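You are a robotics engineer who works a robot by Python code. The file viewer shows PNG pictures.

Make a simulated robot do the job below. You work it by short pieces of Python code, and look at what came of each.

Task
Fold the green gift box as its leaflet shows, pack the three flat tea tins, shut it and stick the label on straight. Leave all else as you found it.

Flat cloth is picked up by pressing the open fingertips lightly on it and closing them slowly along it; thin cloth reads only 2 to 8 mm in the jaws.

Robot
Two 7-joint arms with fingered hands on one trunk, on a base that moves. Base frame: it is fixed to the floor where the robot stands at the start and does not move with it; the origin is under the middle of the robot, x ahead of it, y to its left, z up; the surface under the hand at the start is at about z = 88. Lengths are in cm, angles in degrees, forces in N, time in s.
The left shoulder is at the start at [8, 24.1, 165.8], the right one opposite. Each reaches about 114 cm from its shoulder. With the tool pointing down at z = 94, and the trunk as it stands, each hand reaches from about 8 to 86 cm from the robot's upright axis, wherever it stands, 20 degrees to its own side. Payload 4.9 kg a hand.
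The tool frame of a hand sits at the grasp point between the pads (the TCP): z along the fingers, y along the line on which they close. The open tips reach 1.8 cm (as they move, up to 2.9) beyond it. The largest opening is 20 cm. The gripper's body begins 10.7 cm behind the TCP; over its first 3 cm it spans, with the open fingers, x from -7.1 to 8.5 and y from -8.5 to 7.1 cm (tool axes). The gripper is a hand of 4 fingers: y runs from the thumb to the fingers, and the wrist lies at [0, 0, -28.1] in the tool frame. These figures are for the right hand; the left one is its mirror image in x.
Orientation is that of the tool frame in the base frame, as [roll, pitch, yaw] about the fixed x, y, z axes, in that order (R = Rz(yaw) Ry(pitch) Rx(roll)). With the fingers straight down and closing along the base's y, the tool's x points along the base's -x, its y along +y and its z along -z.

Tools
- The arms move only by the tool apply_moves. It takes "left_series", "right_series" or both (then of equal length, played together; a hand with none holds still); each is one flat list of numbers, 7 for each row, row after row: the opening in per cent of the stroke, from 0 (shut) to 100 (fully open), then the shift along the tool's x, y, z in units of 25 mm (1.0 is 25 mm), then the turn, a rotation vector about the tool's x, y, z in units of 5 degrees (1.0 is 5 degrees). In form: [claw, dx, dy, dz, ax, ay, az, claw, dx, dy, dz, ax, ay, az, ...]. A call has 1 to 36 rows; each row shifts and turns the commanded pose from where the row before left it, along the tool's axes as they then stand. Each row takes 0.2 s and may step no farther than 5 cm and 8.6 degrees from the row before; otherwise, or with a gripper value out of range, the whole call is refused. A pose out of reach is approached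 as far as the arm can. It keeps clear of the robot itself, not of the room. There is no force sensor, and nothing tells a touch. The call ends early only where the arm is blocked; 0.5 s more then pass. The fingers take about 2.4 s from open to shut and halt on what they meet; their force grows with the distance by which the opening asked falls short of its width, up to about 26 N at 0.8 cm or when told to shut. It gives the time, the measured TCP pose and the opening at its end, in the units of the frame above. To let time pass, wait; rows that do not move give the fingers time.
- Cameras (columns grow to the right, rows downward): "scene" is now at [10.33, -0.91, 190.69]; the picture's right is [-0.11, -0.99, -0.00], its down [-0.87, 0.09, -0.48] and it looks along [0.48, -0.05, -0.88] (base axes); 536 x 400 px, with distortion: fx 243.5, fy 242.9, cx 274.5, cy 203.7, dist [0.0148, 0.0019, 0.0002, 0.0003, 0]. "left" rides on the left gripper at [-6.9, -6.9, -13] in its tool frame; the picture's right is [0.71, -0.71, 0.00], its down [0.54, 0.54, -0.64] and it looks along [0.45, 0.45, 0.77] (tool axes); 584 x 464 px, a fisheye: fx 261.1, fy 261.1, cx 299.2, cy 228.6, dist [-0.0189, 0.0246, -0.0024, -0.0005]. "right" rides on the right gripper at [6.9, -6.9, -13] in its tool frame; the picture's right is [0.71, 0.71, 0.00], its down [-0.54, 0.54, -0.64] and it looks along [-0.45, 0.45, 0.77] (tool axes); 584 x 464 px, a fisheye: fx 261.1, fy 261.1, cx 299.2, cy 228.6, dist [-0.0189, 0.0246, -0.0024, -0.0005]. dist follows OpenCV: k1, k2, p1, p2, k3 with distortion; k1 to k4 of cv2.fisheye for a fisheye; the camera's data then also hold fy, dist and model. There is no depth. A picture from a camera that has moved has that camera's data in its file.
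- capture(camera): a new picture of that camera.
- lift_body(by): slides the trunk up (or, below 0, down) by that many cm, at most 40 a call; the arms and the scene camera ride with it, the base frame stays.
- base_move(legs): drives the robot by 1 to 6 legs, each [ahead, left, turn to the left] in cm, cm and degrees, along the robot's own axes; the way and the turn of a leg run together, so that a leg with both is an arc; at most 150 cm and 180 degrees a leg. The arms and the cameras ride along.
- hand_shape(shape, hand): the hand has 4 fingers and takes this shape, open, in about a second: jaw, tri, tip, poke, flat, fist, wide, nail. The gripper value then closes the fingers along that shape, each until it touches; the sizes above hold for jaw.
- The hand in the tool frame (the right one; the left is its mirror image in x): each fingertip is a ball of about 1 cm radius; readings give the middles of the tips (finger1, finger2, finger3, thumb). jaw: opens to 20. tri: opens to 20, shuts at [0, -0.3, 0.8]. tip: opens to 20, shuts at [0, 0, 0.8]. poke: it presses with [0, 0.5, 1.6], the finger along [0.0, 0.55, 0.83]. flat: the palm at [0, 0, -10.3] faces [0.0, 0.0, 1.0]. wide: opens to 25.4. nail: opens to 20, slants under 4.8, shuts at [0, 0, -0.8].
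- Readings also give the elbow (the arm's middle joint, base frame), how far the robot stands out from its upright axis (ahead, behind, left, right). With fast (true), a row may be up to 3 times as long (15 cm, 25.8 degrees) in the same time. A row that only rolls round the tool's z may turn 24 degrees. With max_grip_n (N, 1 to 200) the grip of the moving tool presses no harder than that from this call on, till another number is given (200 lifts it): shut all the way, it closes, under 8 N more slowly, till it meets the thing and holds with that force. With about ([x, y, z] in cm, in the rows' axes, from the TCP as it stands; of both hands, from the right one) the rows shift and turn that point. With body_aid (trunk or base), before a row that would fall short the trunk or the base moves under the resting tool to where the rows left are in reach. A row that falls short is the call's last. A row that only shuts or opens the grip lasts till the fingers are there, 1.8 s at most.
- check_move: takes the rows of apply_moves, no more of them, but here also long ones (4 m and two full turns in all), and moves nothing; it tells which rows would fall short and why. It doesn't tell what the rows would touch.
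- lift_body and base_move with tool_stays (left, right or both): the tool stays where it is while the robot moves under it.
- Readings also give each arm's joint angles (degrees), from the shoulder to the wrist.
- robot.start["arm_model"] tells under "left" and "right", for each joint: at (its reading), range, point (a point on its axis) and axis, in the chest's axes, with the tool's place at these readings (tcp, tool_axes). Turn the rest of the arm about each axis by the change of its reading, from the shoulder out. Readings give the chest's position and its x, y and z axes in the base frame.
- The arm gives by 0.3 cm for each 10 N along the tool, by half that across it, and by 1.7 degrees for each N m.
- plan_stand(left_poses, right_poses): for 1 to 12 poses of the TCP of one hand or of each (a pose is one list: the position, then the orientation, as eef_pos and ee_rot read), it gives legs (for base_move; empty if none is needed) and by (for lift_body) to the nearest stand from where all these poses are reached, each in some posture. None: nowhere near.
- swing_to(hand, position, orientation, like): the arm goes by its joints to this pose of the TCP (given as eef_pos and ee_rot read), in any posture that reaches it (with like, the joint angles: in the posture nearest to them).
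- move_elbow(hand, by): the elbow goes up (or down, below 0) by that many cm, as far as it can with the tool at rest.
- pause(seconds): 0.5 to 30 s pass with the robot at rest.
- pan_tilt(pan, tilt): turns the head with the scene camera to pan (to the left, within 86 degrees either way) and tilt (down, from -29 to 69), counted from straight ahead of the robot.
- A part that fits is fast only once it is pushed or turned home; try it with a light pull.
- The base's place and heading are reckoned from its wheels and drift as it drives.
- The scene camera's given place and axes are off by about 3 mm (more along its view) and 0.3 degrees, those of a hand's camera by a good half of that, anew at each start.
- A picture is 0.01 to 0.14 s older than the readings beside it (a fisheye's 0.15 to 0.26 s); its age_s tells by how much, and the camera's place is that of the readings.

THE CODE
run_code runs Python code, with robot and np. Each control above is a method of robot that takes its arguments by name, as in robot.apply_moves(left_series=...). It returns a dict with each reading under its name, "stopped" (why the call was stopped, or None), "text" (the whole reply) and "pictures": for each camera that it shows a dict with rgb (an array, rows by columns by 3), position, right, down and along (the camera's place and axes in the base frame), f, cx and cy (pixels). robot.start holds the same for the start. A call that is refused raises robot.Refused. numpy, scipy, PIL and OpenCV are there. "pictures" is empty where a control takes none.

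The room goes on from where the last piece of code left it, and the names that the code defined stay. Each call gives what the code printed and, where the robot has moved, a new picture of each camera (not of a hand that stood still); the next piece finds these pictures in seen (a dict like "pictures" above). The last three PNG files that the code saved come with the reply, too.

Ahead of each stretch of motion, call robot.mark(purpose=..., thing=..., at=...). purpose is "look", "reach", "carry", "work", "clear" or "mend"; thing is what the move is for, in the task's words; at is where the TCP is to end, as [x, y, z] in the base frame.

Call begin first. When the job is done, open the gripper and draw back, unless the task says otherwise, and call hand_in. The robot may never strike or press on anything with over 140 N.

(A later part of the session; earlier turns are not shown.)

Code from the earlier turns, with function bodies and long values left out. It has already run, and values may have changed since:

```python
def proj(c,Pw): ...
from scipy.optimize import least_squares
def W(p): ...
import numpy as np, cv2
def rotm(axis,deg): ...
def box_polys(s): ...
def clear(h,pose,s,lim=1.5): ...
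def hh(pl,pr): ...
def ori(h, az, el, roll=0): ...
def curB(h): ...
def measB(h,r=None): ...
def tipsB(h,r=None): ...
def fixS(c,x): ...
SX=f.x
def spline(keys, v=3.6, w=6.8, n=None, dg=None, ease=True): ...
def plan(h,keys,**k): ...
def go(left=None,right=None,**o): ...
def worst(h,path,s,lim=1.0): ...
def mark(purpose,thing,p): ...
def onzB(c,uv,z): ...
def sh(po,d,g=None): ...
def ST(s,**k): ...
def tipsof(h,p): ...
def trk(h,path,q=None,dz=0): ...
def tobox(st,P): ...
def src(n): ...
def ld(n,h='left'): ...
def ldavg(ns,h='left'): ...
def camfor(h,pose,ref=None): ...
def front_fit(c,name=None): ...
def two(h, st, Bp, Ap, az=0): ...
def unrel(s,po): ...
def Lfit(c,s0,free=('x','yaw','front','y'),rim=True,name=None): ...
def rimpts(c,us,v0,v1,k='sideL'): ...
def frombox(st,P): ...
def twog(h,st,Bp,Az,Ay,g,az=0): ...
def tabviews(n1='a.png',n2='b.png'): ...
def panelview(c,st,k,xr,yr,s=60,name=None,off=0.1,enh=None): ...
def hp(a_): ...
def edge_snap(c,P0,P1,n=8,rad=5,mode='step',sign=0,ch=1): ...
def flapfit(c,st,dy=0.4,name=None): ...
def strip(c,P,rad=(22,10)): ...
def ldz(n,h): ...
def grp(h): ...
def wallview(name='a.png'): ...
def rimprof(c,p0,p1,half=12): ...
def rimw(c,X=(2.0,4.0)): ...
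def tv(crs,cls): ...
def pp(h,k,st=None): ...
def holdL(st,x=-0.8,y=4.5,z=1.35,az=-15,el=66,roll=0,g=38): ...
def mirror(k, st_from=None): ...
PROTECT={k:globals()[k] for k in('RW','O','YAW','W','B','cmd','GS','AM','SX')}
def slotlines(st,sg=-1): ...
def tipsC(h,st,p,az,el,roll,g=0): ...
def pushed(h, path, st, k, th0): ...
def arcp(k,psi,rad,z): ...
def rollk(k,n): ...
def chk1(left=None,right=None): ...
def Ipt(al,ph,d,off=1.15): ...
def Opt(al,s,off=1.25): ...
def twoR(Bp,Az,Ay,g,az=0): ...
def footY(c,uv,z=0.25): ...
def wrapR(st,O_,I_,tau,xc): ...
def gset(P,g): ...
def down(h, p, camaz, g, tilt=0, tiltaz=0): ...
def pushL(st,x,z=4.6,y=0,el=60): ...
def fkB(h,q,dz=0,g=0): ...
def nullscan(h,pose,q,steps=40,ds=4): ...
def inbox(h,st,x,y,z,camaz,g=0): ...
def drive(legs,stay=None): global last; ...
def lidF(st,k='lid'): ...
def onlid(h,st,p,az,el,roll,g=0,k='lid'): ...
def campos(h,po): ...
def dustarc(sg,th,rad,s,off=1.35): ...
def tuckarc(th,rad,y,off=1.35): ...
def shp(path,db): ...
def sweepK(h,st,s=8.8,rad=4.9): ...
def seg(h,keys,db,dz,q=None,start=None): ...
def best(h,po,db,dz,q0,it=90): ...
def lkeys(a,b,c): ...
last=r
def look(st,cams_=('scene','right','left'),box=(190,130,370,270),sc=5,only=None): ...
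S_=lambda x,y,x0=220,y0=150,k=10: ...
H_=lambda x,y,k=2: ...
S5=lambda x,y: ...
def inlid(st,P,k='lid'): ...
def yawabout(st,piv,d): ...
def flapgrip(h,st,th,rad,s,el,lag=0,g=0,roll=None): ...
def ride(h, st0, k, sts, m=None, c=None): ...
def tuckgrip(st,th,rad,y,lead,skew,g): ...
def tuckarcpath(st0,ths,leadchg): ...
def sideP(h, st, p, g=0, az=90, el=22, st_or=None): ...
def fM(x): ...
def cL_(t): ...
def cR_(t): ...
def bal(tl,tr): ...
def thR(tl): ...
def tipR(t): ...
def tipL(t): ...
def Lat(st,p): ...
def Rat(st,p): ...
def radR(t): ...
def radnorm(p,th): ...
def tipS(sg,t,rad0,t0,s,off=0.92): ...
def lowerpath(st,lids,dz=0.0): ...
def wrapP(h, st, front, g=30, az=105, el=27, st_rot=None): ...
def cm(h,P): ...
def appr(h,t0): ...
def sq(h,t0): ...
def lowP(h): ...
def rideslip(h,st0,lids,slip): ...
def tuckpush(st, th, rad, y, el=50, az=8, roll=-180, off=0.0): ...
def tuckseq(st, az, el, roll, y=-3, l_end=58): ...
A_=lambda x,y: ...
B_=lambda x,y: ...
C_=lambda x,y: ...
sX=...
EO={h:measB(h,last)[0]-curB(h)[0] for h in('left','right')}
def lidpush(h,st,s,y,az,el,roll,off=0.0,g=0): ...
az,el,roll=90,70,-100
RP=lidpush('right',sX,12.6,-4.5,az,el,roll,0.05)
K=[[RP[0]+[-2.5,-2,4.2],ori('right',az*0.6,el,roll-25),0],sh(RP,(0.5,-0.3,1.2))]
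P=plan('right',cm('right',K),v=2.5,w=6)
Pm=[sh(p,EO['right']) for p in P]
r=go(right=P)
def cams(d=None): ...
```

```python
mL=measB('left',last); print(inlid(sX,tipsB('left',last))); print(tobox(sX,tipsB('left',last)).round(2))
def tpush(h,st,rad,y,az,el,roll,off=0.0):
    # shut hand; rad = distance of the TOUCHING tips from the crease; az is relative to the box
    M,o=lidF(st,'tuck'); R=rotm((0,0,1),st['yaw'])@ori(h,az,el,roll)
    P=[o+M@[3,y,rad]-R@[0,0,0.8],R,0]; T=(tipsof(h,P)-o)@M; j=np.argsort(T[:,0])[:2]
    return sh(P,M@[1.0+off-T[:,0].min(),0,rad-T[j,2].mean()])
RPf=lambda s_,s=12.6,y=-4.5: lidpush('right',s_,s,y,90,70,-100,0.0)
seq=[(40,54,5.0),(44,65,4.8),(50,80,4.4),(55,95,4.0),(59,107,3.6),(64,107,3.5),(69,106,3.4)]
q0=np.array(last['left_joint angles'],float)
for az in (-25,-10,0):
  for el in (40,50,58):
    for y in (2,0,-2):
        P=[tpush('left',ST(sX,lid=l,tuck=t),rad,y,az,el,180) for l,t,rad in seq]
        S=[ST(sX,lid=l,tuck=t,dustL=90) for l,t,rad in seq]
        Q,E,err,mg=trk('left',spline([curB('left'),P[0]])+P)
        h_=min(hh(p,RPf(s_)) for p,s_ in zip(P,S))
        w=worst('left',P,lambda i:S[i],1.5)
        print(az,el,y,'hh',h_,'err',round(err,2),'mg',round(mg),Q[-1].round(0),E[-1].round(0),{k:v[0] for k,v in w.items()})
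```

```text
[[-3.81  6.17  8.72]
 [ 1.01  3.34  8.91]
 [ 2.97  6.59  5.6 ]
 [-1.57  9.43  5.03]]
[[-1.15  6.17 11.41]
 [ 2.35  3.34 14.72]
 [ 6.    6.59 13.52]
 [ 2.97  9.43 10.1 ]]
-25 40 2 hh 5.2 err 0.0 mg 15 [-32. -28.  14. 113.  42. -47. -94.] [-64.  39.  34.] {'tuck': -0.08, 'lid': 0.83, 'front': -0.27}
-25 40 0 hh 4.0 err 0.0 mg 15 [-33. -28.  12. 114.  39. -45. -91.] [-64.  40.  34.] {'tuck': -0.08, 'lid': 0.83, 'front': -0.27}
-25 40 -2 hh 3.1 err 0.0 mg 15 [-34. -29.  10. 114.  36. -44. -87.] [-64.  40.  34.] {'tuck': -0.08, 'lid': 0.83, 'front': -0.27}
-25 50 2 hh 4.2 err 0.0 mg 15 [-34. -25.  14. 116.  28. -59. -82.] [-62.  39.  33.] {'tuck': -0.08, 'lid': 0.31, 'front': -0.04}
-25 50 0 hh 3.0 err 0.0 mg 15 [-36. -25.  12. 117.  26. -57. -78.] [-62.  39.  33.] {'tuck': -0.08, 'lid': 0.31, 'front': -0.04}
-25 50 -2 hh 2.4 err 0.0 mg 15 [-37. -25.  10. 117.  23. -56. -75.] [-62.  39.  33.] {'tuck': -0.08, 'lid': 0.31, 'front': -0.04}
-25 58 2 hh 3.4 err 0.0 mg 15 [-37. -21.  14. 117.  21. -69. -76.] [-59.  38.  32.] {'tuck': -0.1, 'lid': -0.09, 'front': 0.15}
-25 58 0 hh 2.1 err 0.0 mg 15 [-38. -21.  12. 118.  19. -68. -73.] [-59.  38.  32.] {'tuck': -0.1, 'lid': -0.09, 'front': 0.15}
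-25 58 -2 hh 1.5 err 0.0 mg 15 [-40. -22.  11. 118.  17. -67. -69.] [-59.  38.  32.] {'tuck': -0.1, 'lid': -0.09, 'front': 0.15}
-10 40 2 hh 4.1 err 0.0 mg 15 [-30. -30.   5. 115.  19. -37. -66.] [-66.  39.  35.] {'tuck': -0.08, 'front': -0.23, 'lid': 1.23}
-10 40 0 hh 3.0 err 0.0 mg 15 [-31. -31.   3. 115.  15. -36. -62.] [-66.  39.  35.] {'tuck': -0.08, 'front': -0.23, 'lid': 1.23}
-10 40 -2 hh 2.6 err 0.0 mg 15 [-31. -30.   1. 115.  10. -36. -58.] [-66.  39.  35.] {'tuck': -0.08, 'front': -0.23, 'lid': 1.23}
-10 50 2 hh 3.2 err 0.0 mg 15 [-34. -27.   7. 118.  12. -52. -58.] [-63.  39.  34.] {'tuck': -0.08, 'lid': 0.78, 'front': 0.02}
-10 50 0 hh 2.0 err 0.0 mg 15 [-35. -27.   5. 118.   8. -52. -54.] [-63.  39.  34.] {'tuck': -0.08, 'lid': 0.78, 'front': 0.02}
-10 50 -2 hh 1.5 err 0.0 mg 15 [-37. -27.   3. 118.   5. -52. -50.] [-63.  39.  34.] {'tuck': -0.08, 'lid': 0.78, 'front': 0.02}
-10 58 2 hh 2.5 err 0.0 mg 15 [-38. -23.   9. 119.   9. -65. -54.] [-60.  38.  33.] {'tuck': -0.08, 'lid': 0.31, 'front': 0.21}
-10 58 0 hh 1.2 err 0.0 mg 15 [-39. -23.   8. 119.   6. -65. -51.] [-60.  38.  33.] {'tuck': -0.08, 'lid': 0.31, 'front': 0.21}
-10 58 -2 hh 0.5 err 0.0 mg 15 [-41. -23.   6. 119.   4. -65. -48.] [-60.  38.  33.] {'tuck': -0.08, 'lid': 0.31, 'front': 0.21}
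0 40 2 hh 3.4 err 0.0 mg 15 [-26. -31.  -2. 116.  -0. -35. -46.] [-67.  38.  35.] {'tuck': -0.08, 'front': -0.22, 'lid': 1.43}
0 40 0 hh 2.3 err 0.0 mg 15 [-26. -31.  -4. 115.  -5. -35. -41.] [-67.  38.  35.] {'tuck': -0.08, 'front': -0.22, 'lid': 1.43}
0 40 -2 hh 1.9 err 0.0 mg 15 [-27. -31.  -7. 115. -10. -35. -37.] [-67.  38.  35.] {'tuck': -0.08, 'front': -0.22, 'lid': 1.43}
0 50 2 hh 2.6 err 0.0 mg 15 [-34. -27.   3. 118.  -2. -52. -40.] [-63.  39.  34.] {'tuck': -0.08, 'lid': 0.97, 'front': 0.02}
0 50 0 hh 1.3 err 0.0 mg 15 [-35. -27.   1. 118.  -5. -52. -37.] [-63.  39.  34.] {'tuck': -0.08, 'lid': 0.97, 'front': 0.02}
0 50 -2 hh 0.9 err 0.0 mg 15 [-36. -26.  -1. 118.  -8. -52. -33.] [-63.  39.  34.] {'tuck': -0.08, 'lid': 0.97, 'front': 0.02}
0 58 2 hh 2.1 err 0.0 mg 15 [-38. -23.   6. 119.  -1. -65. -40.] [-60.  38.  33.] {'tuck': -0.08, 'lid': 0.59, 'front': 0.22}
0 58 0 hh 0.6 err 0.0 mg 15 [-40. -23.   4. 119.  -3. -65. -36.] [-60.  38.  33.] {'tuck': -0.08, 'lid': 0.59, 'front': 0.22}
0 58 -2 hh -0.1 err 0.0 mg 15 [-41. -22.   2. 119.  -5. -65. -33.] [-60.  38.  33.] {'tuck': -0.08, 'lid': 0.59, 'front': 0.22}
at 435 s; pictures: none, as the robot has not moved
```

```python
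bp=box_polys(ST(sX,x=0,y=0,yaw=0,lid=89,tuck=90,dustL=90,dustR=90))
for k in ('lid','tuck','dustL','dustR','inL','inR','front','sideL'): print(k,np.round(bp[k],2).tolist())
Rb=rotm((0,0,1),sX['yaw'])
def bv(v): return Rb@np.array(v,float)
cL=curB('left'); mL=measB('left',last); print(tobox(sX,[mL[0]]))
def LB(st,p,az,el,roll,g): return [frombox(st,[p])[0],ori('left',az+st['yaw'],el,roll),g]
K=[[mL[0]+bv([0,1.0,0.1]),mL[1],38],[mL[0]+bv([0.2,5,0.6]),mL[1],43],LB(sX,(1.5,15.5,15.5),-62,50,163,40),LB(sX,(-3,16,21),-48,51,170,18),LB(sX,(-7.5,8,23),-30,52,177,0)]
T0=tpush('left',sX,5.0,1,-20,52,180)
K+=[sh(T0,bv([-0.3,0.5,1.5]))]
P=spline([[mL[0],mL[1],30]]+K,v=2.6,w=6)
for i,p in enumerate(P):
    print(i,tobox(sX,[p[0]])[0].round(1),round(p[2]),{k:v[0] for k,v in clear('left',p,ST(sX,dustL=90),2.5).items()},'hh',hh(p,RP))
```

```text
lid [[7.46, -10.8, 7.35], [-7.54, -10.8, 7.32], [-7.54, 10.8, 7.32], [7.46, 10.8, 7.35]]
tuck [[-7.54, -10.3, 7.32], [-7.53, -10.3, 2.17], [-7.53, -8.8, 0.67], [-7.53, 8.8, 0.67], [-7.53, 10.3, 2.17], [-7.54, 10.3, 7.32]]
dustL [[7.21, 10.8, 7.35], [6.61, 10.8, 5.45], [5.22, 10.8, 3.74], [3.32, 10.8, 2.24], [0.92, 10.8, 0.94], [-4.48, 10.8, 0.93], [-6.79, 10.8, 7.32]]
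dustR [[7.21, -10.8, 7.35], [6.61, -10.8, 5.45], [5.22, -10.8, 3.74], [3.32, -10.8, 2.24], [0.92, -10.8, 0.94], [-4.48, -10.8, 0.93], [-6.79, -10.8, 7.32]]
inL [[-7.4, 11.26, 7.42], [7.4, 11.26, 7.42], [7.03, 11.26, 0.37], [-7.03, 11.26, 0.37]]
inR [[-7.4, -11.26, 7.42], [7.4, -11.26, 7.42], [7.03, -11.26, 0.37], [-7.03, -11.26, 0.37]]
front [[-7.6, -11.65, 0.1], [-8.14, -11.65, 7.48], [-8.14, 11.65, 7.48], [-7.6, 11.65, 0.1]]
sideL [[-7.75, 11.9, 0.1], [7.75, 11.9, 0.1], [7.75, 11.9, 7.42], [-7.75, 11.9, 7.42]]
[[ 2.24246805  6.84388571 13.11      ]]
0 [ 2.3  8.5 13.3] 40 {'lid': 0.13, 'tuck': 1.24, 'dustL': 0.14, 'earBL': 1.9, 'sideL': 1.3, 'rimL': 1.3, 'inL': 1.41} hh 4.9
1 [ 2.5 10.5 13.5] 42 {'lid': 0.5, 'tuck': 2.47, 'dustL': -1.05, 'sideL': 2.28, 'rimL': 2.28} hh 6.4
2 [ 2.3 12.6 13.9] 43 {'lid': 0.67, 'dustL': -0.08} hh 8.2
3 [ 1.8 14.9 15. ] 41 {'lid': 0.93, 'tuck': 2.28, 'dustL': 1.01} hh 10.1
4 [ 0.9 16.1 16.6] 37 {'lid': 1.45, 'tuck': 2.19, 'dustL': 1.45} hh 11.2
5 [-1.  16.5 19. ] 28 {'lid': 2.07, 'tuck': 2.42, 'dustL': 2.22} hh 12.3
6 [-2.9 16.1 20.9] 19 {} hh 13.1
7 [-4.4 14.7 21.8] 12 {} hh 12.9
8 [-5.8 12.3 22.5] 5 {'tuck': 2.11} hh 12.0
9 [-7.   9.7 22.9] 1 {'tuck': 2.38} hh 10.9
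10 [-7.6  7.4 23. ] 0 {} hh 9.9
11 [-7.9  5.4 22.8] 0 {'tuck': 2.37} hh 8.3
12 [-7.9  3.4 22.3] 0 {'tuck': 1.95} hh 6.5
13 [-7.7  1.7 21.8] 0 {'tuck': 1.44} hh 4.9
at 435 s; pictures: none, as the robot has not moved
```

```python
RP=lidpush('right',sX,12.6,-4.5,90,70,-100,-0.05)
PR=plan('right',cm('right',[RP]),n=3)
mark('reach','lid of the gift box',RP[0])
r=go(right=PR)
PL=cm('left',P[:7]); 
PL=[[mL[0]-EO['left']+bv([0,0.4,0]),cL[1],35]]+PL
print(chk1(left=PL))
mark('clear','lid of the gift box',PL[-1][0])
r=go(left=PL)
print(inlid(sX,tipsB('right',r)))
sY=ST(sX,dustL=90)
CC=look(sY)
```

```text
t 435.6 stopped None chest z 163.53
left [-0.57  6.65 12.94] [-95.7  50.4 160.1] gap 5.62 err [ 0.13  0.17 -0.37] 0.4 elbow [-40.  26.  32.] q [-27.6, 7.7, 26.4, 93.0, 36.8, -99.9, -112.0]
right [-7.76 -2.62 18.65] [ 90.4  69.9 -99.1] gap 0.0 err [0.46 0.3  0.13] 0.5 elbow [-21. -49.  60.] q [48.9, 71.8, -120.8, 115.8, 64.8, -53.2, 18.4]
every row is in reach
t 438.3 stopped None chest z 163.63
left [-0.57 17.22 20.63] [-77.2  50.9 170.4] gap 3.62 err [ 0.13  0.23 -0.48] 0.4 elbow [-44.  29.  31.] q [-21.1, 2.1, 29.7, 110.1, 39.2, -103.8, -107.9]
right [-7.73 -2.44 18.56] [ 90.5  70.1 -99.1] gap 0.0 err [0.49 0.48 0.04] 0.5 elbow [-21. -49.  60.] q [48.9, 71.7, -120.8, 115.7, 64.6, -53.2, 18.4]
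[[ 0.61 -4.69 13.31]
 [ 1.45 -3.78 12.92]
 [ 1.87 -4.6  11.84]
 [ 0.99 -5.39 12.37]]
at 438 s; pictures: scene, right, left, a.png, b.png, c.png
```

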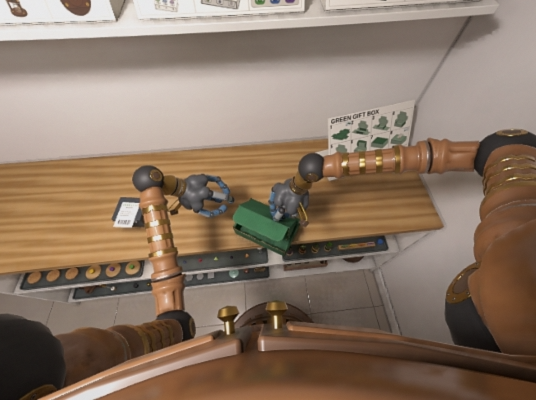

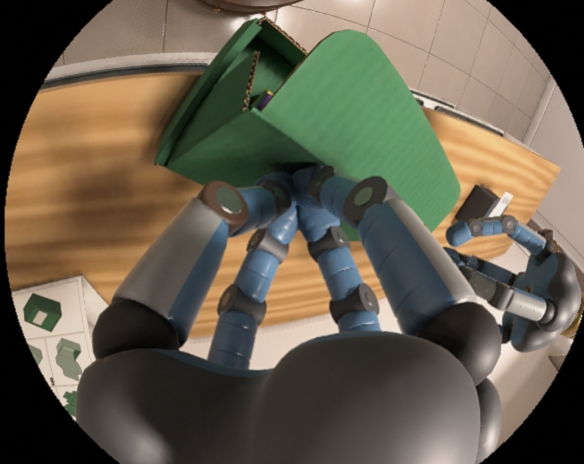

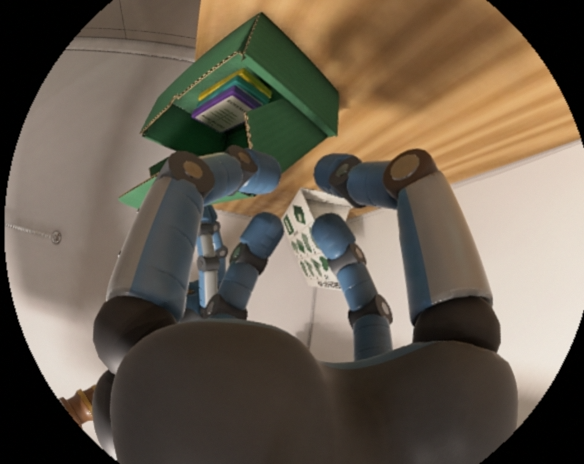

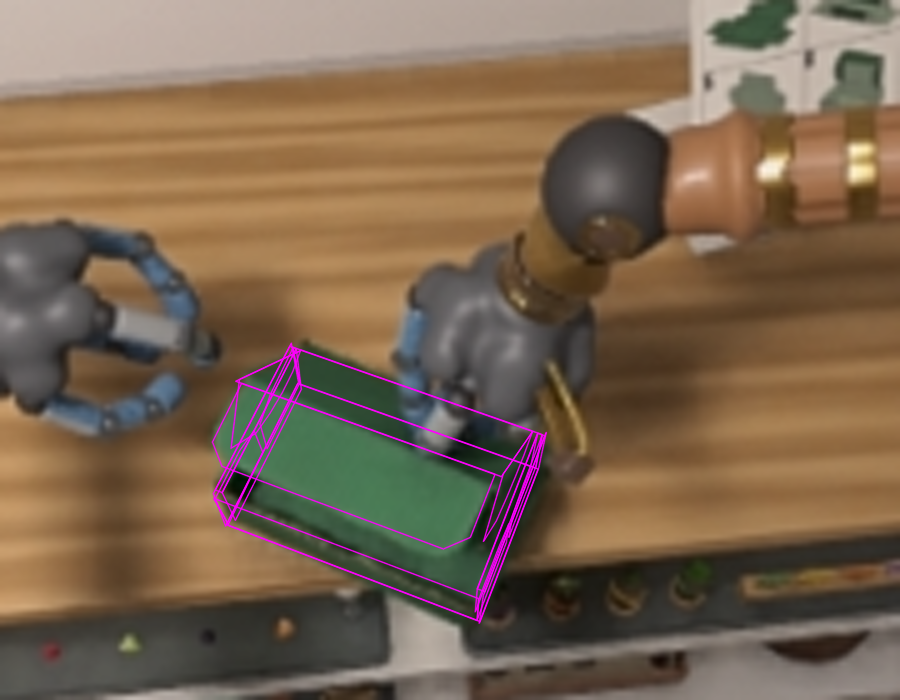

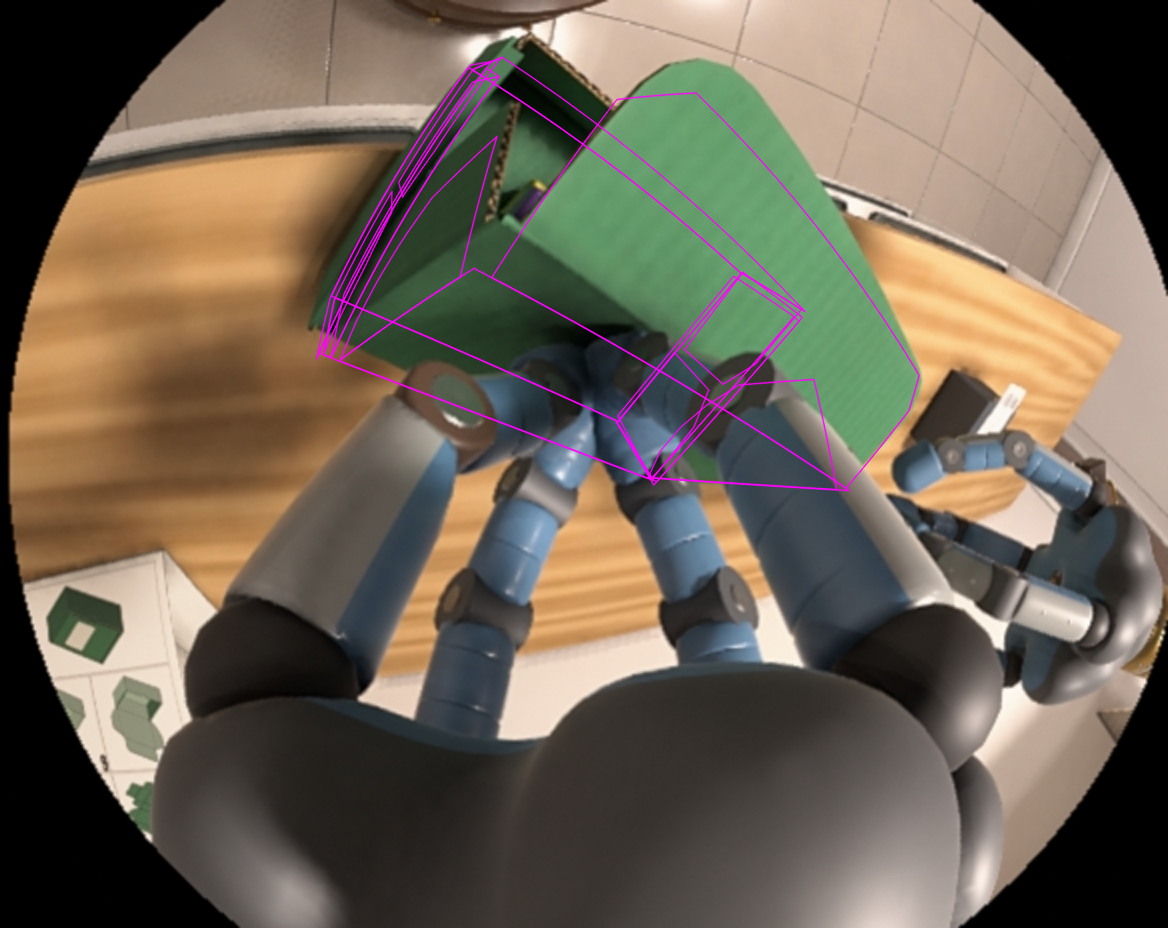

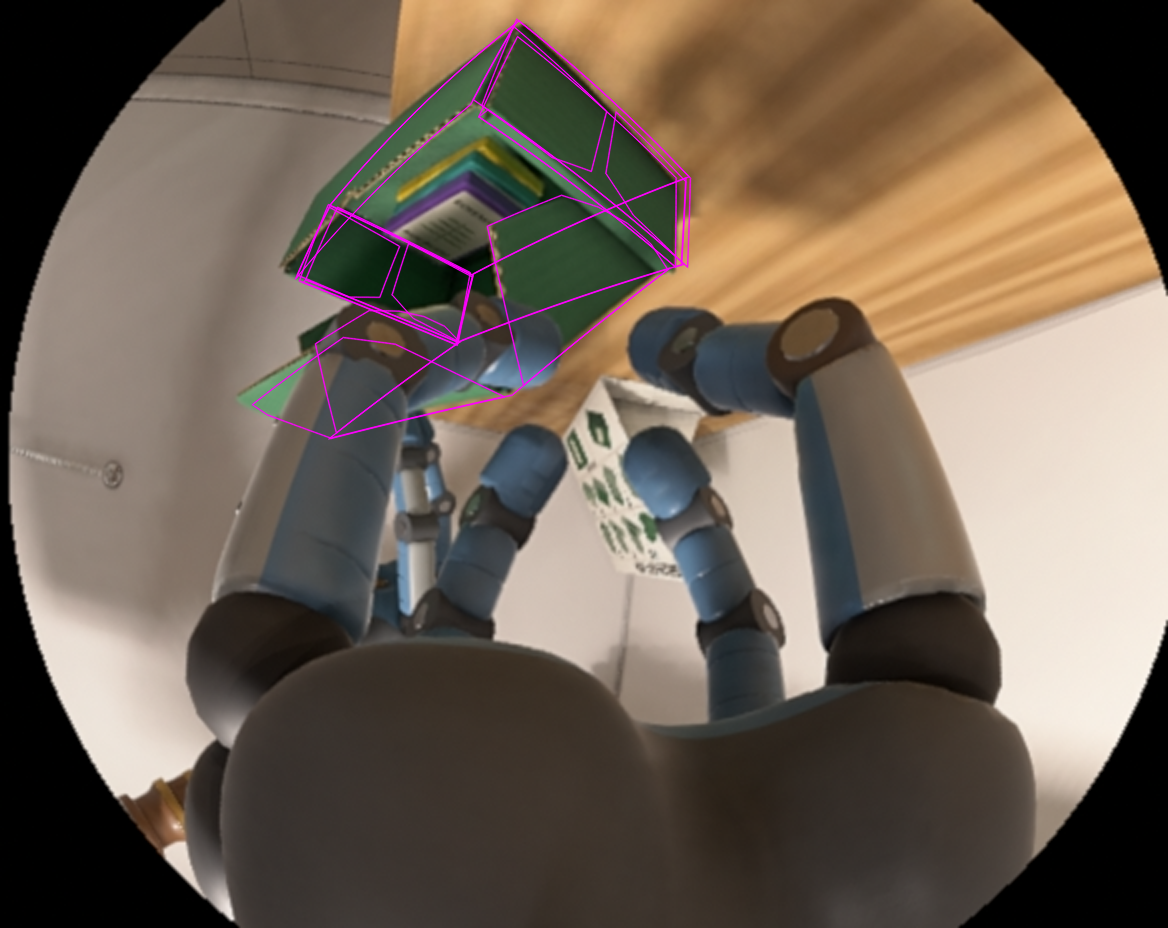

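```python
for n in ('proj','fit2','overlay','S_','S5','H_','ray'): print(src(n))
from PIL import Image
def crop(c,box,sc,name,gam=0.75):
    im=np.clip(255*(c['rgb']/255.)**gam,0,255).astype(np.uint8)
    Image.fromarray(im).crop(box).resize(((box[2]-box[0])*sc,(box[3]-box[1])*sc),Image.BICUBIC).save(name)
crop(CC['scene'],(220,185,320,265),10,'a.png')
crop(CC['right'],(140,0,480,260),3,'b.png')
crop(CC['left'],(110,0,360,230),4,'c.png')
```

```text
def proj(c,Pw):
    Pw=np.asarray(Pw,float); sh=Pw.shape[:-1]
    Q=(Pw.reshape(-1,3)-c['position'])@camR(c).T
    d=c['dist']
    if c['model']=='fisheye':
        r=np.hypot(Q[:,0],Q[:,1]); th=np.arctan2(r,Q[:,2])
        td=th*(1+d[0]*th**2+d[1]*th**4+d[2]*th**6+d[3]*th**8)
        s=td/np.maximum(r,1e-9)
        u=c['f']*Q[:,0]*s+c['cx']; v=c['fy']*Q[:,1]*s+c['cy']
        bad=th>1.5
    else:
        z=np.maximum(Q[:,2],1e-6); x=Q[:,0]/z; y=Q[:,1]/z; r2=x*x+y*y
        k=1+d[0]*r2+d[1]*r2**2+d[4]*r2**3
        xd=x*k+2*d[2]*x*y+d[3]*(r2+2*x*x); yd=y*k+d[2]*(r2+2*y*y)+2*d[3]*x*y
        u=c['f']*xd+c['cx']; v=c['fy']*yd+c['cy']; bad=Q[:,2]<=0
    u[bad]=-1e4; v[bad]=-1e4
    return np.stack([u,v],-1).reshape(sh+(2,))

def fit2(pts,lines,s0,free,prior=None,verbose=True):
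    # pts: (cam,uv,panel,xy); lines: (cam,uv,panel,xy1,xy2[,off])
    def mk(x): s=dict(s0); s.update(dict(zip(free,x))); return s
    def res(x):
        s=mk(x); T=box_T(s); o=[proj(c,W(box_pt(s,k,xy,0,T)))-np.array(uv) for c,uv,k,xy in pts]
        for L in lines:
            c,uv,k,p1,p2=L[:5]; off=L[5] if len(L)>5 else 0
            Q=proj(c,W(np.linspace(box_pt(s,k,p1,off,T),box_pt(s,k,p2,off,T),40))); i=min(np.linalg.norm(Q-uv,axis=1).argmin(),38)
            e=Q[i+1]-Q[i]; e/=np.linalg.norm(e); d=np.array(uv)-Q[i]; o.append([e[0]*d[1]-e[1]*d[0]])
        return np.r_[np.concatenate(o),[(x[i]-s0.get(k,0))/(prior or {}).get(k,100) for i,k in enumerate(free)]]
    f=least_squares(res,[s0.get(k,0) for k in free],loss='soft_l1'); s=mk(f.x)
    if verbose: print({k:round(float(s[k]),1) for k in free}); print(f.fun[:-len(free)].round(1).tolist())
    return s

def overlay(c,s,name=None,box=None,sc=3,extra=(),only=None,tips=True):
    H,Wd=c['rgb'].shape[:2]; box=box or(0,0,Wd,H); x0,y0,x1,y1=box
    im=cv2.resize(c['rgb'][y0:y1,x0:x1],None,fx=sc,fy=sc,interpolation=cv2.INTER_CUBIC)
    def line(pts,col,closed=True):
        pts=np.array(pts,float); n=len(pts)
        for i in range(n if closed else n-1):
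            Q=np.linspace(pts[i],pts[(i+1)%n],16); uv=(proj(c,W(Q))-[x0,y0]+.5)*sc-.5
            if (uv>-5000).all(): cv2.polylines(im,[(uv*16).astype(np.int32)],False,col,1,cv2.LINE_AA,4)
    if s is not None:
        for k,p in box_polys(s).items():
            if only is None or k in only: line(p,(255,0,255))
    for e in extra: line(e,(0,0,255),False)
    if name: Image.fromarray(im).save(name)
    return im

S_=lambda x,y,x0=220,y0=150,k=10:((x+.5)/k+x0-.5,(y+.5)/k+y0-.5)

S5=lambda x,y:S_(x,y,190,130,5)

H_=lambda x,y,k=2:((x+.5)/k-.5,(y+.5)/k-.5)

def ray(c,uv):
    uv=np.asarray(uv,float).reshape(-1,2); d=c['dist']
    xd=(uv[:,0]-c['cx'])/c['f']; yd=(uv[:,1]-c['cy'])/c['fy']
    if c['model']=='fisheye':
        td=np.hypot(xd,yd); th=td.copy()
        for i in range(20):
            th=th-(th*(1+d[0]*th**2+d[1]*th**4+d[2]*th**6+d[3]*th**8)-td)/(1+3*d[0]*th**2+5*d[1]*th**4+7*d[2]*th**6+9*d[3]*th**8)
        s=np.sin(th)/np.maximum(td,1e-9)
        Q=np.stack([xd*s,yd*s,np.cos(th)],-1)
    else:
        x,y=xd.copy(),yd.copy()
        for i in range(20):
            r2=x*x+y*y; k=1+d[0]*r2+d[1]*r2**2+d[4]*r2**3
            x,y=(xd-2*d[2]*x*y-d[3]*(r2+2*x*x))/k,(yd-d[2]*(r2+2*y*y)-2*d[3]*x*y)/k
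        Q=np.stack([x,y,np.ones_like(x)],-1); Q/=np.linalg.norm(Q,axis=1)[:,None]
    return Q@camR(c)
at 438 s; pictures: a.png, b.png, c.png
```

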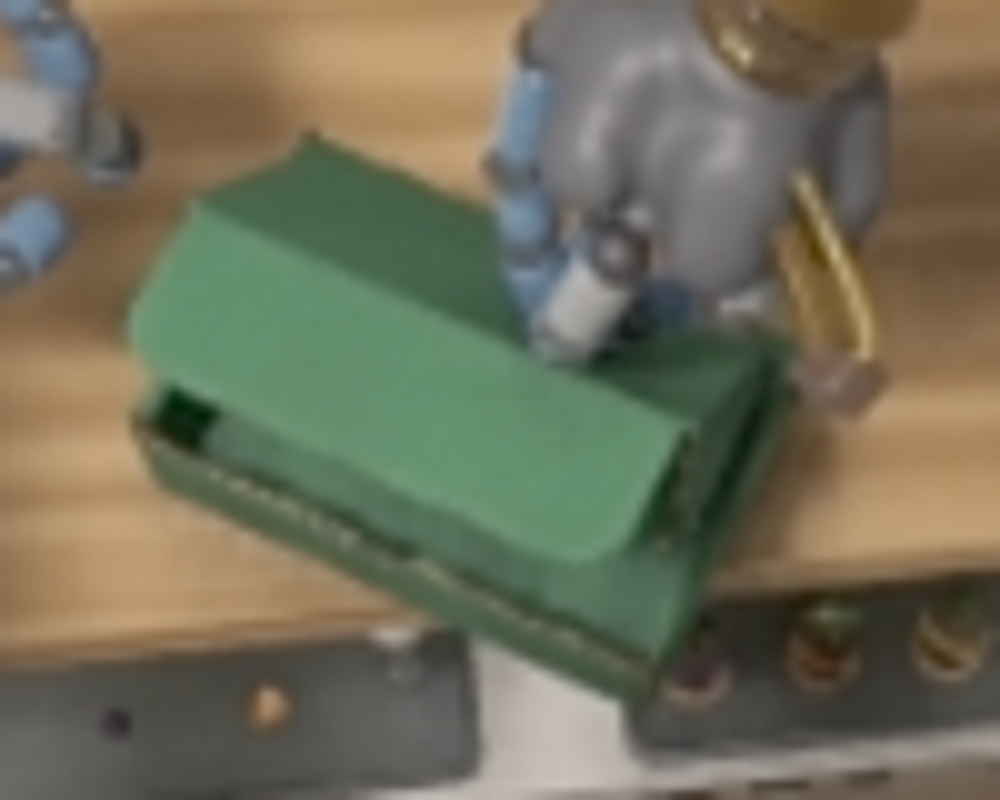

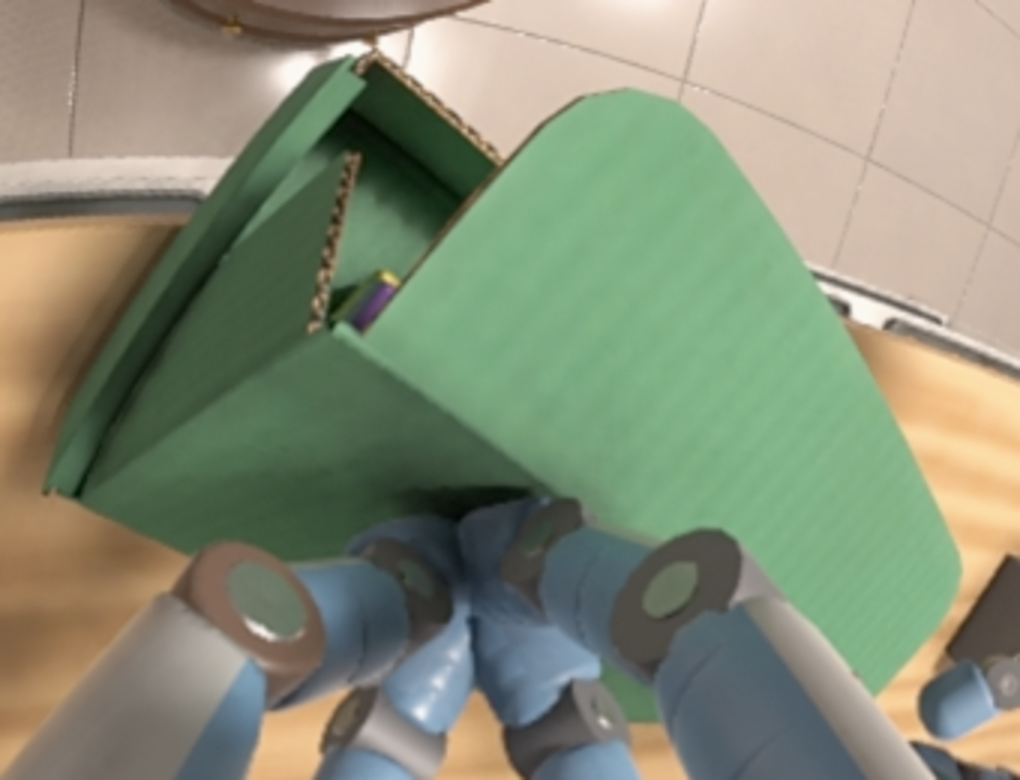

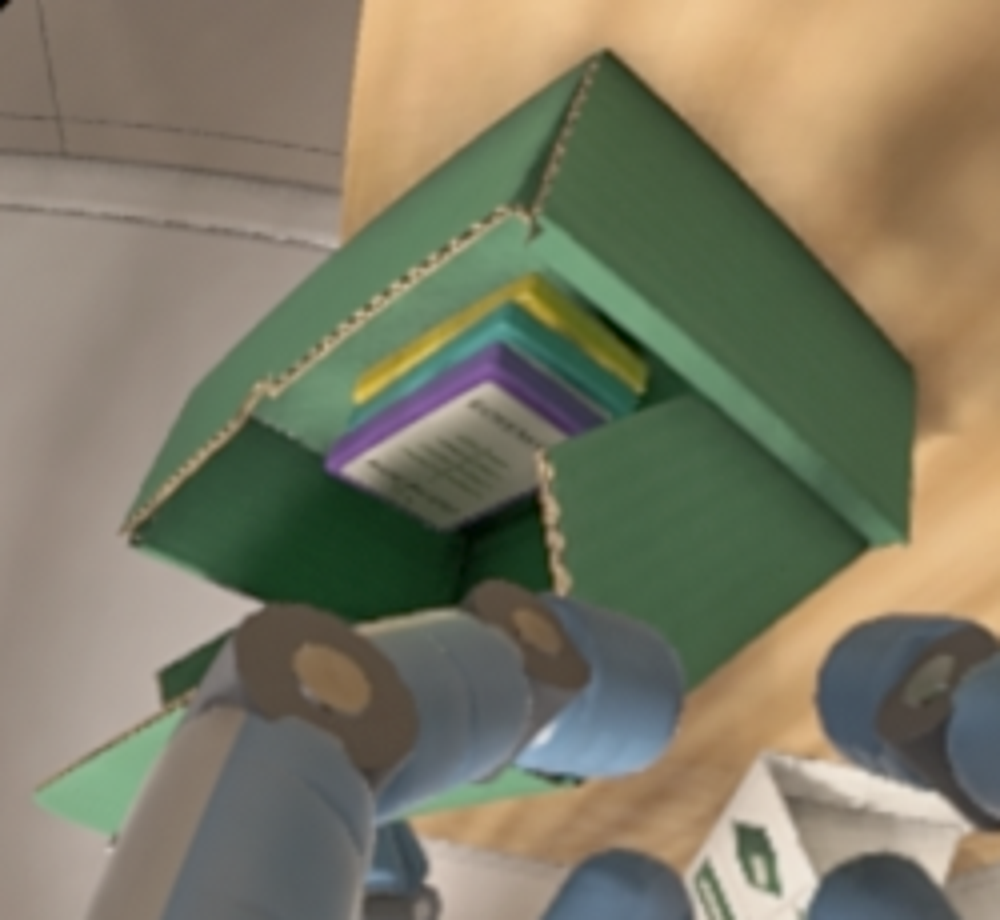

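```python
def fit3(obs,s0,free,prior=None,wt=None):
    # obs: (cam,uv,panel,i) corner of a panel, or (cam,uv,panel,i,j) point on that edge
    def mk(x): s=dict(s0); s.update(dict(zip(free,map(float,x)))); return s
    def res_(x):
        bp=box_polys(mk(x)); o=[]
        for ob in obs:
            c,uv,k=ob[:3]; V=np.array(bp[k])
            if len(ob)==4: o.append(proj(c,W(V[ob[3]]))-np.array(uv))
            else:
                Q=proj(c,W(np.linspace(V[ob[3]],V[ob[4]],60))); i=min(np.linalg.norm(Q-uv,axis=1).argmin(),58)
                e=Q[i+1]-Q[i]; e/=np.linalg.norm(e); d=np.array(uv)-Q[i]; o.append([e[0]*d[1]-e[1]*d[0]])
        res_.o=o
        return np.r_[np.concatenate(o),[(x[i]-s0.get(k,0))/(prior or {}).get(k,100) for i,k in enumerate(free)]]
    f_=least_squares(res_,[s0.get(k,0) for k in free],loss='soft_l1'); res_(f_.x); s=mk(f_.x)
    print({k:round(s[k],1) for k in free},'eps',round(180-s['back']-s['lid'],1)); print([np.round(v,1).tolist() for v in res_.o])
    return s
print(np.round(box_polys(ST(sX,x=0,y=0,yaw=0))['sideR'],1))
cS,cR,cL_c=CC['scene'],CC['right'],CC['left']
a=lambda x,y:S_(x,y,220,185,10); b=lambda x,y:S_(x,y,140,0,3); c_=lambda x,y:S_(x,y,110,0,4)
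obs=[(cS,a(195,205),'lid',2),(cS,a(692,428),'lid',1),(cS,a(640,700),'front',0),(cS,a(135,425),'front',2),(cS,a(655,665),'front',1),(cS,a(300,440),'tuck',2,3),(cS,a(500,545),'tuck',2,3),
(cR,b(45,492),'sideR',2),(cR,b(80,500),'lid',0),(cR,b(337,330),'lid',1),(cR,b(372,52),'front',1),(cR,b(352,155),'dustR',5),(cR,b(810,262),'tuck',2,3),(cR,b(920,470),'tuck',2,3),(cR,b(450,222),'tuck',0,1),
(cL_c,c_(605,50),'sideL',0),(cL_c,c_(915,375),'sideL',1),(cL_c,c_(908,543),'sideL',2),(cL_c,c_(540,212),'sideL',3),(cL_c,c_(125,530),'front',1),(cL_c,c_(542,452),'dustL',5),(cL_c,c_(585,778),'lid',2)]
sY=fit3(obs,sY,['x','y','yaw','lid','tuck','dustL','dustR','front','back'],{'front':2,'back':1})
print(inlid(sY,tipsB('right',last)))
print(np.round(box_polys(sY)['front'],1))
```

```text
[[ -7.8 -11.9   0.1]
 [  7.8 -11.9   0.1]
 [  7.8 -11.9   7.4]
 [ -7.8 -11.9   7.4]]
{'x': -6.5, 'y': 1.8, 'yaw': -33.1, 'lid': 41.6, 'tuck': 47.8, 'dustL': 90.9, 'dustR': 88.8, 'front': 85.8, 'back': 90.4} eps 47.9
[[-1.7, 0.7], [0.1, 1.0], [-0.2, 1.8], [-0.9, 1.3], [-1.6, 1.0], [1.0], [-0.3], [0.2, 0.0], [-0.4, 0.0], [-2.0, -3.2], [-0.5, 0.3], [0.1, -0.2], [-0.9], [0.7], [-1.2], [0.6, -2.0], [1.6, -1.3], [1.4, 0.8], [0.1, 0.7], [-0.8, 3.2], [0.0, 0.0], [-0.1, 2.0]]
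[[ 1.38 -4.35 12.79]
 [ 2.17 -3.37 12.43]
 [ 2.61 -4.12 11.3 ]
 [ 1.79 -4.98 11.8 ]]
[[-19.2  -3.8   0.1]
 [-19.6  -3.5   7.5]
 [ -6.9  16.    7.5]
 [ -6.5  15.7   0.1]]
at 438 s; pictures: none, as the robot has not moved
```

```python
def bv(v,st=None): return rotm((0,0,1),(st or sY)['yaw'])@np.array(v,float)
def tpc(h,st,rad,y,az,el,roll,off=0.0):
    # shut hand on the tuck's outer face; rad = middle of the tips from the crease; az is relative to the box
    M,o=lidF(st,'tuck'); R=rotm((0,0,1),st['yaw'])@ori(h,az,el,roll)
    P=[o+M@[3,y,rad]-R@[0,0,0.8],R,0]; d=((tipsof(h,P)-o)@M)[:,0].min()
    return sh(P,M[:,0]*(1.0+off-d))
EO['left']=measB('left',last)[0]-curB('left')[0]; EO['right']=measB('right',last)[0]-curB('right')[0]
T0=tpc('left',sY,5.0,0.8,-18,52,180,1.3)
K=[LB(sY,(-5.8,12,23),-36,51,174,0),LB(sY,(-7.8,5,23),-23,52,179,0),T0]
P=spline([[measB('left',last)[0],curB('left')[1],19]]+K,v=3.0,w=6)
for i,p in enumerate(P):
    print(i,tobox(sY,[p[0]])[0].round(1),round(p[2]),{k:v[0] for k,v in clear('left',p,sY,2.5).items()},'hh',hh(p,measB('right',last)))
PL=cm('left',P); print(chk1(left=PL))
mark('reach','tuck of the lid',T0[0])
r=go(left=PL)
print(inlid(sY,tipsB('left',r),'tuck'))
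CC=look(sY)
```

```text
0 [-4.4 14.8 21.8] 10 {} hh 12.8
1 [-5.4 12.9 22.9] 1 {} hh 12.3
2 [-6.4 10.5 23. ] 0 {'tuck': 2.4} hh 11.1
3 [-7.2  7.7 23. ] 0 {'tuck': 2.34} hh 9.7
4 [-7.8  5.1 23. ] 0 {'tuck': 2.35} hh 8.2
5 [-8.   2.8 22.6] 0 {'tuck': 1.91} hh 6.3
6 [-8.   1.  21.9] 0 {'tuck': 1.22} hh 4.9
every row is in reach
t 440.8 stopped None chest z 163.51
left [-12.68   6.97  21.86] [ -50.5   51.9 -179.1] gap 0.0 err [ 0.07  0.27 -0.48] 0.6 elbow [-60.  37.  32.] q [-32.0, -21.8, 10.6, 133.4, 20.3, -77.0, -70.5]
right [-7.7  -2.45 18.54] [ 90.5  70.1 -99.1] gap 0.0 err [0.52 0.47 0.02] 0.5 elbow [-21. -48.  60.] q [48.8, 71.7, -120.8, 115.5, 64.8, -53.1, 18.3]
[[2.25 0.33 5.77]
 [2.92 0.02 4.68]
 [3.02 1.2  4.33]
 [2.37 1.55 5.31]]
at 441 s; pictures: scene, left, a.png, b.png, c.png
```

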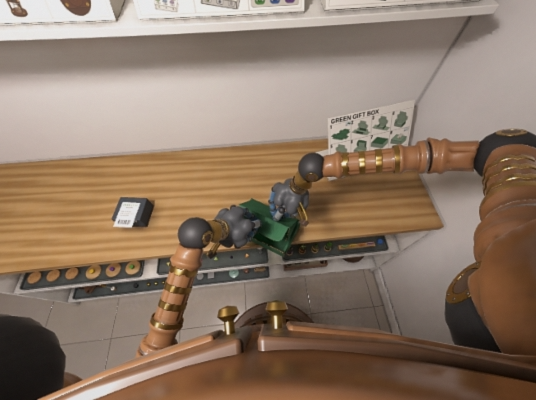

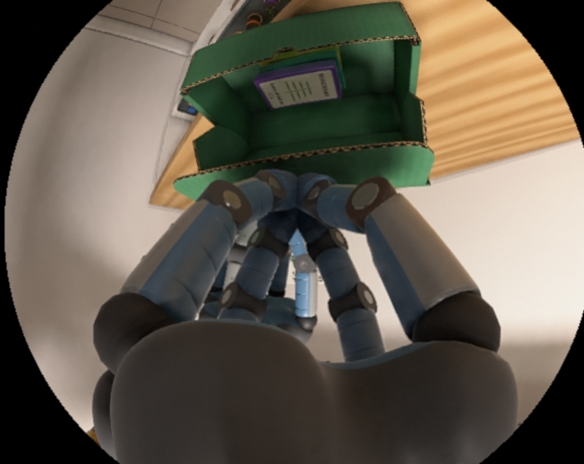

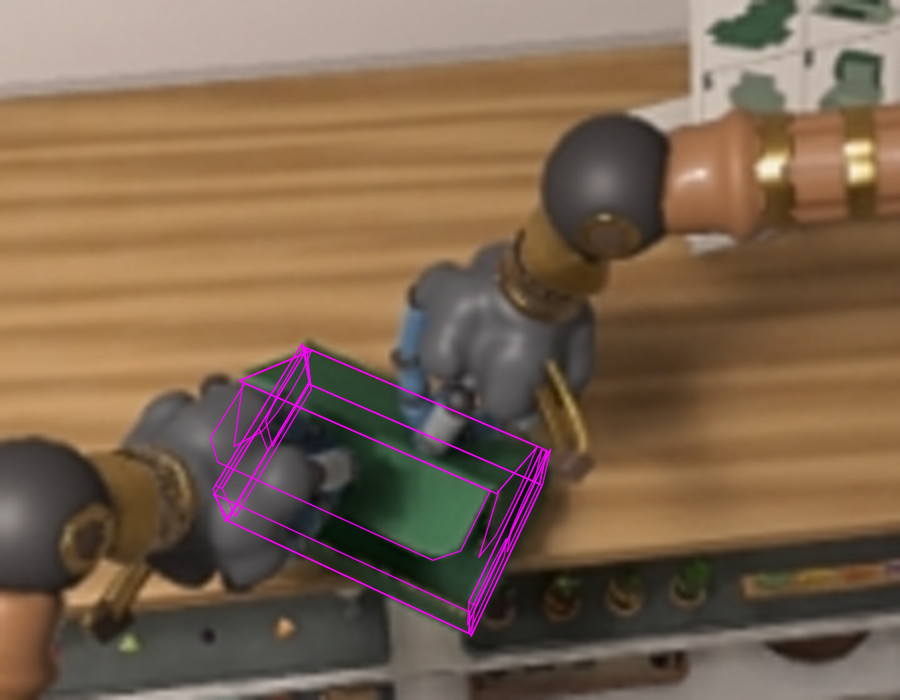

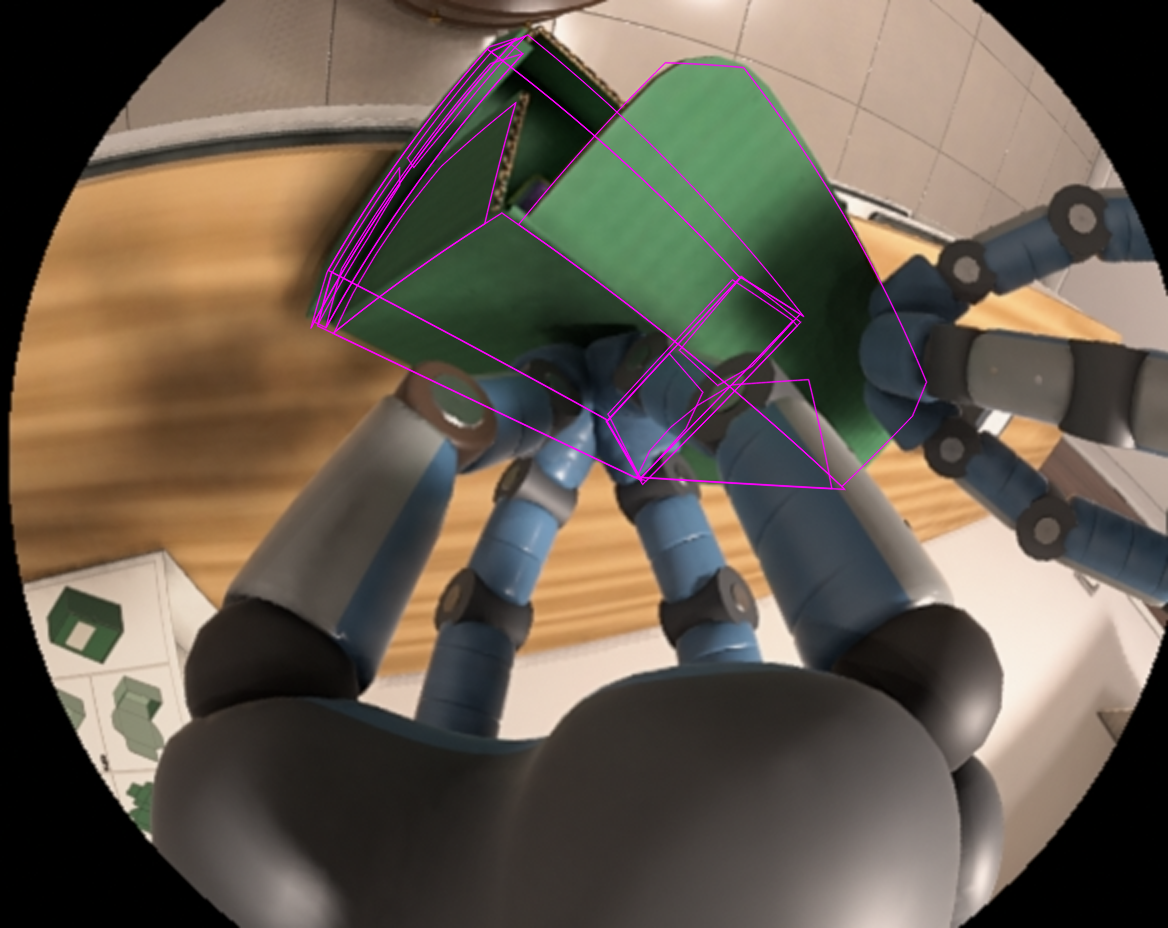

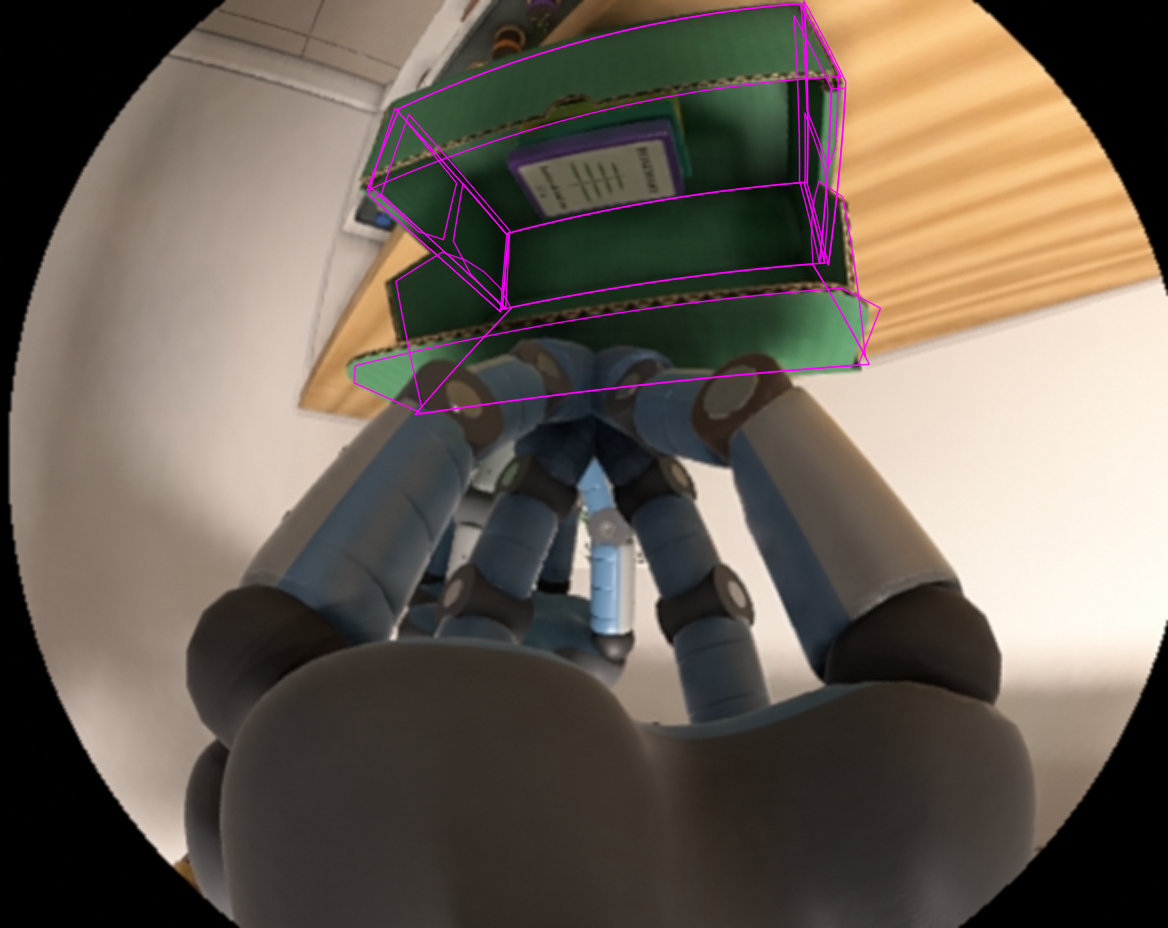

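```python
cl=CC['left']
for uv in [(520,167),(668,137),(682,195),(545,217)]:
    print([tobox(sY,[np.ravel(onzB(cl,H_(*uv),z))])[0].round(1).tolist() for z in (5,6)])
def Rhold(st0,sts,m,s0,y=-4.2,orient=(90,70,-100)):
    p0=lidpush('right',st0,s0,y,*orient); out=[]
    for s_ in sts:
        p=lidpush('right',s_,s0-0.95*np.radians(s_['lid']-st0['lid']),y,*orient); out.append([m[0]+p[0]-p0[0],m[1],m[2]])
    return out
def Lfold(sts,st0,rad0=5.0,y=0.8,az=-18,el=52):
    return [tpc('left',s_,rad0-0.9*np.radians(s_['tuck']-st0['tuck']+s_['lid']-st0['lid']),y,az,el,180,-0.05) for s_ in sts]
tk=[48,53,59,65,71,77,83,88]; ld_=[41.6,41.8,42.6,44,45.7,47.6,49.6,51.4]
S=[ST(sY,lid=l,tuck=t) for l,t in zip(ld_,tk)]
PL=Lfold(S,sY); PR=Rhold(sY,S,curB('right'),12.1)
for p,q_,s_ in zip(PL,PR,S): print(tobox(sY,[p[0]])[0].round(1),tobox(sY,[q_[0]])[0].round(1),hh(p,sh(q_,EO['right'])),{k:v[0] for k,v in clear('left',p,s_,1.5).items()})
PLc=cm('left',PL); PLc=[sh(PLc[0],(0,0,0.7))]+PLc; PR=[curB('right')]+PR
print(chk1(left=PLc,right=PR))
mark('work','tuck of the lid',PL[-1][0])
r=go(left=PLc,right=PR)
sZ=S[-1]
print(inlid(sZ,tipsB('left',r),'tuck')); print(inlid(sZ,tipsB('right',r)))
CC=look(sZ)
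```

```text
[[-3.7, -4.9, 5.0], [-4.6, -4.4, 6.0]]
[[-3.3, 3.4, 5.0], [-4.3, 3.5, 6.0]]
[[1.7, 3.2, 5.0], [0.5, 3.3, 6.0]]
[[1.2, -5.4, 5.0], [0.0, -4.9, 6.0]]
[-8.   1.  20.5] [ 1.1 -4.9 18.5] 4.9 {'tuck': -0.13}
[-8.  1. 20.] [ 1.1 -4.9 18.5] 4.9 {'tuck': -0.13}
[-8.1  1.  19.2] [ 0.9 -4.9 18.4] 4.9 {'tuck': -0.13}
[-8.3  1.  18.3] [ 0.7 -4.9 18.2] 4.8 {'tuck': -0.13}
[-8.4  1.  17.3] [ 0.4 -4.9 17.9] 4.7 {'tuck': -0.13}
[-8.4  1.  16.4] [ 0.1 -4.9 17.6] 4.4 {'tuck': -0.13}
[-8.4  1.  15.5] [-0.2 -4.9 17.3] 4.3 {'tuck': -0.13}
[-8.4  1.  14.8] [-0.5 -4.9 17. ] 4.2 {'tuck': -0.13}
every row is in reach
t 443.1 stopped None chest z 163.69
left [-12.94   7.39  14.8 ] [ -50.6   51.8 -179.2] gap 0.0 err [ 0.16  0.46 -0.5 ] 0.6 elbow [-62.  38.  33.] q [-31.9, -24.4, 10.0, 125.1, 21.3, -66.6, -73.8]
right [-9.29 -1.68 16.97] [ 90.5  70.1 -99.1] gap 0.0 err [ 0.25  0.38 -0.02] 0.5 elbow [-22. -48.  58.] q [48.6, 69.8, -122.1, 115.6, 61.8, -53.1, 20.0]
[[1.52 0.54 5.13]
 [1.12 0.23 3.9 ]
 [0.92 1.41 3.61]
 [1.24 1.76 4.73]]
[[ 1.22 -4.57 12.74]
 [ 1.93 -3.59 12.26]
 [ 2.18 -4.34 11.06]
 [ 1.45 -5.19 11.7 ]]
at 443 s; pictures: scene, right, left, a.png, b.png, c.png
```

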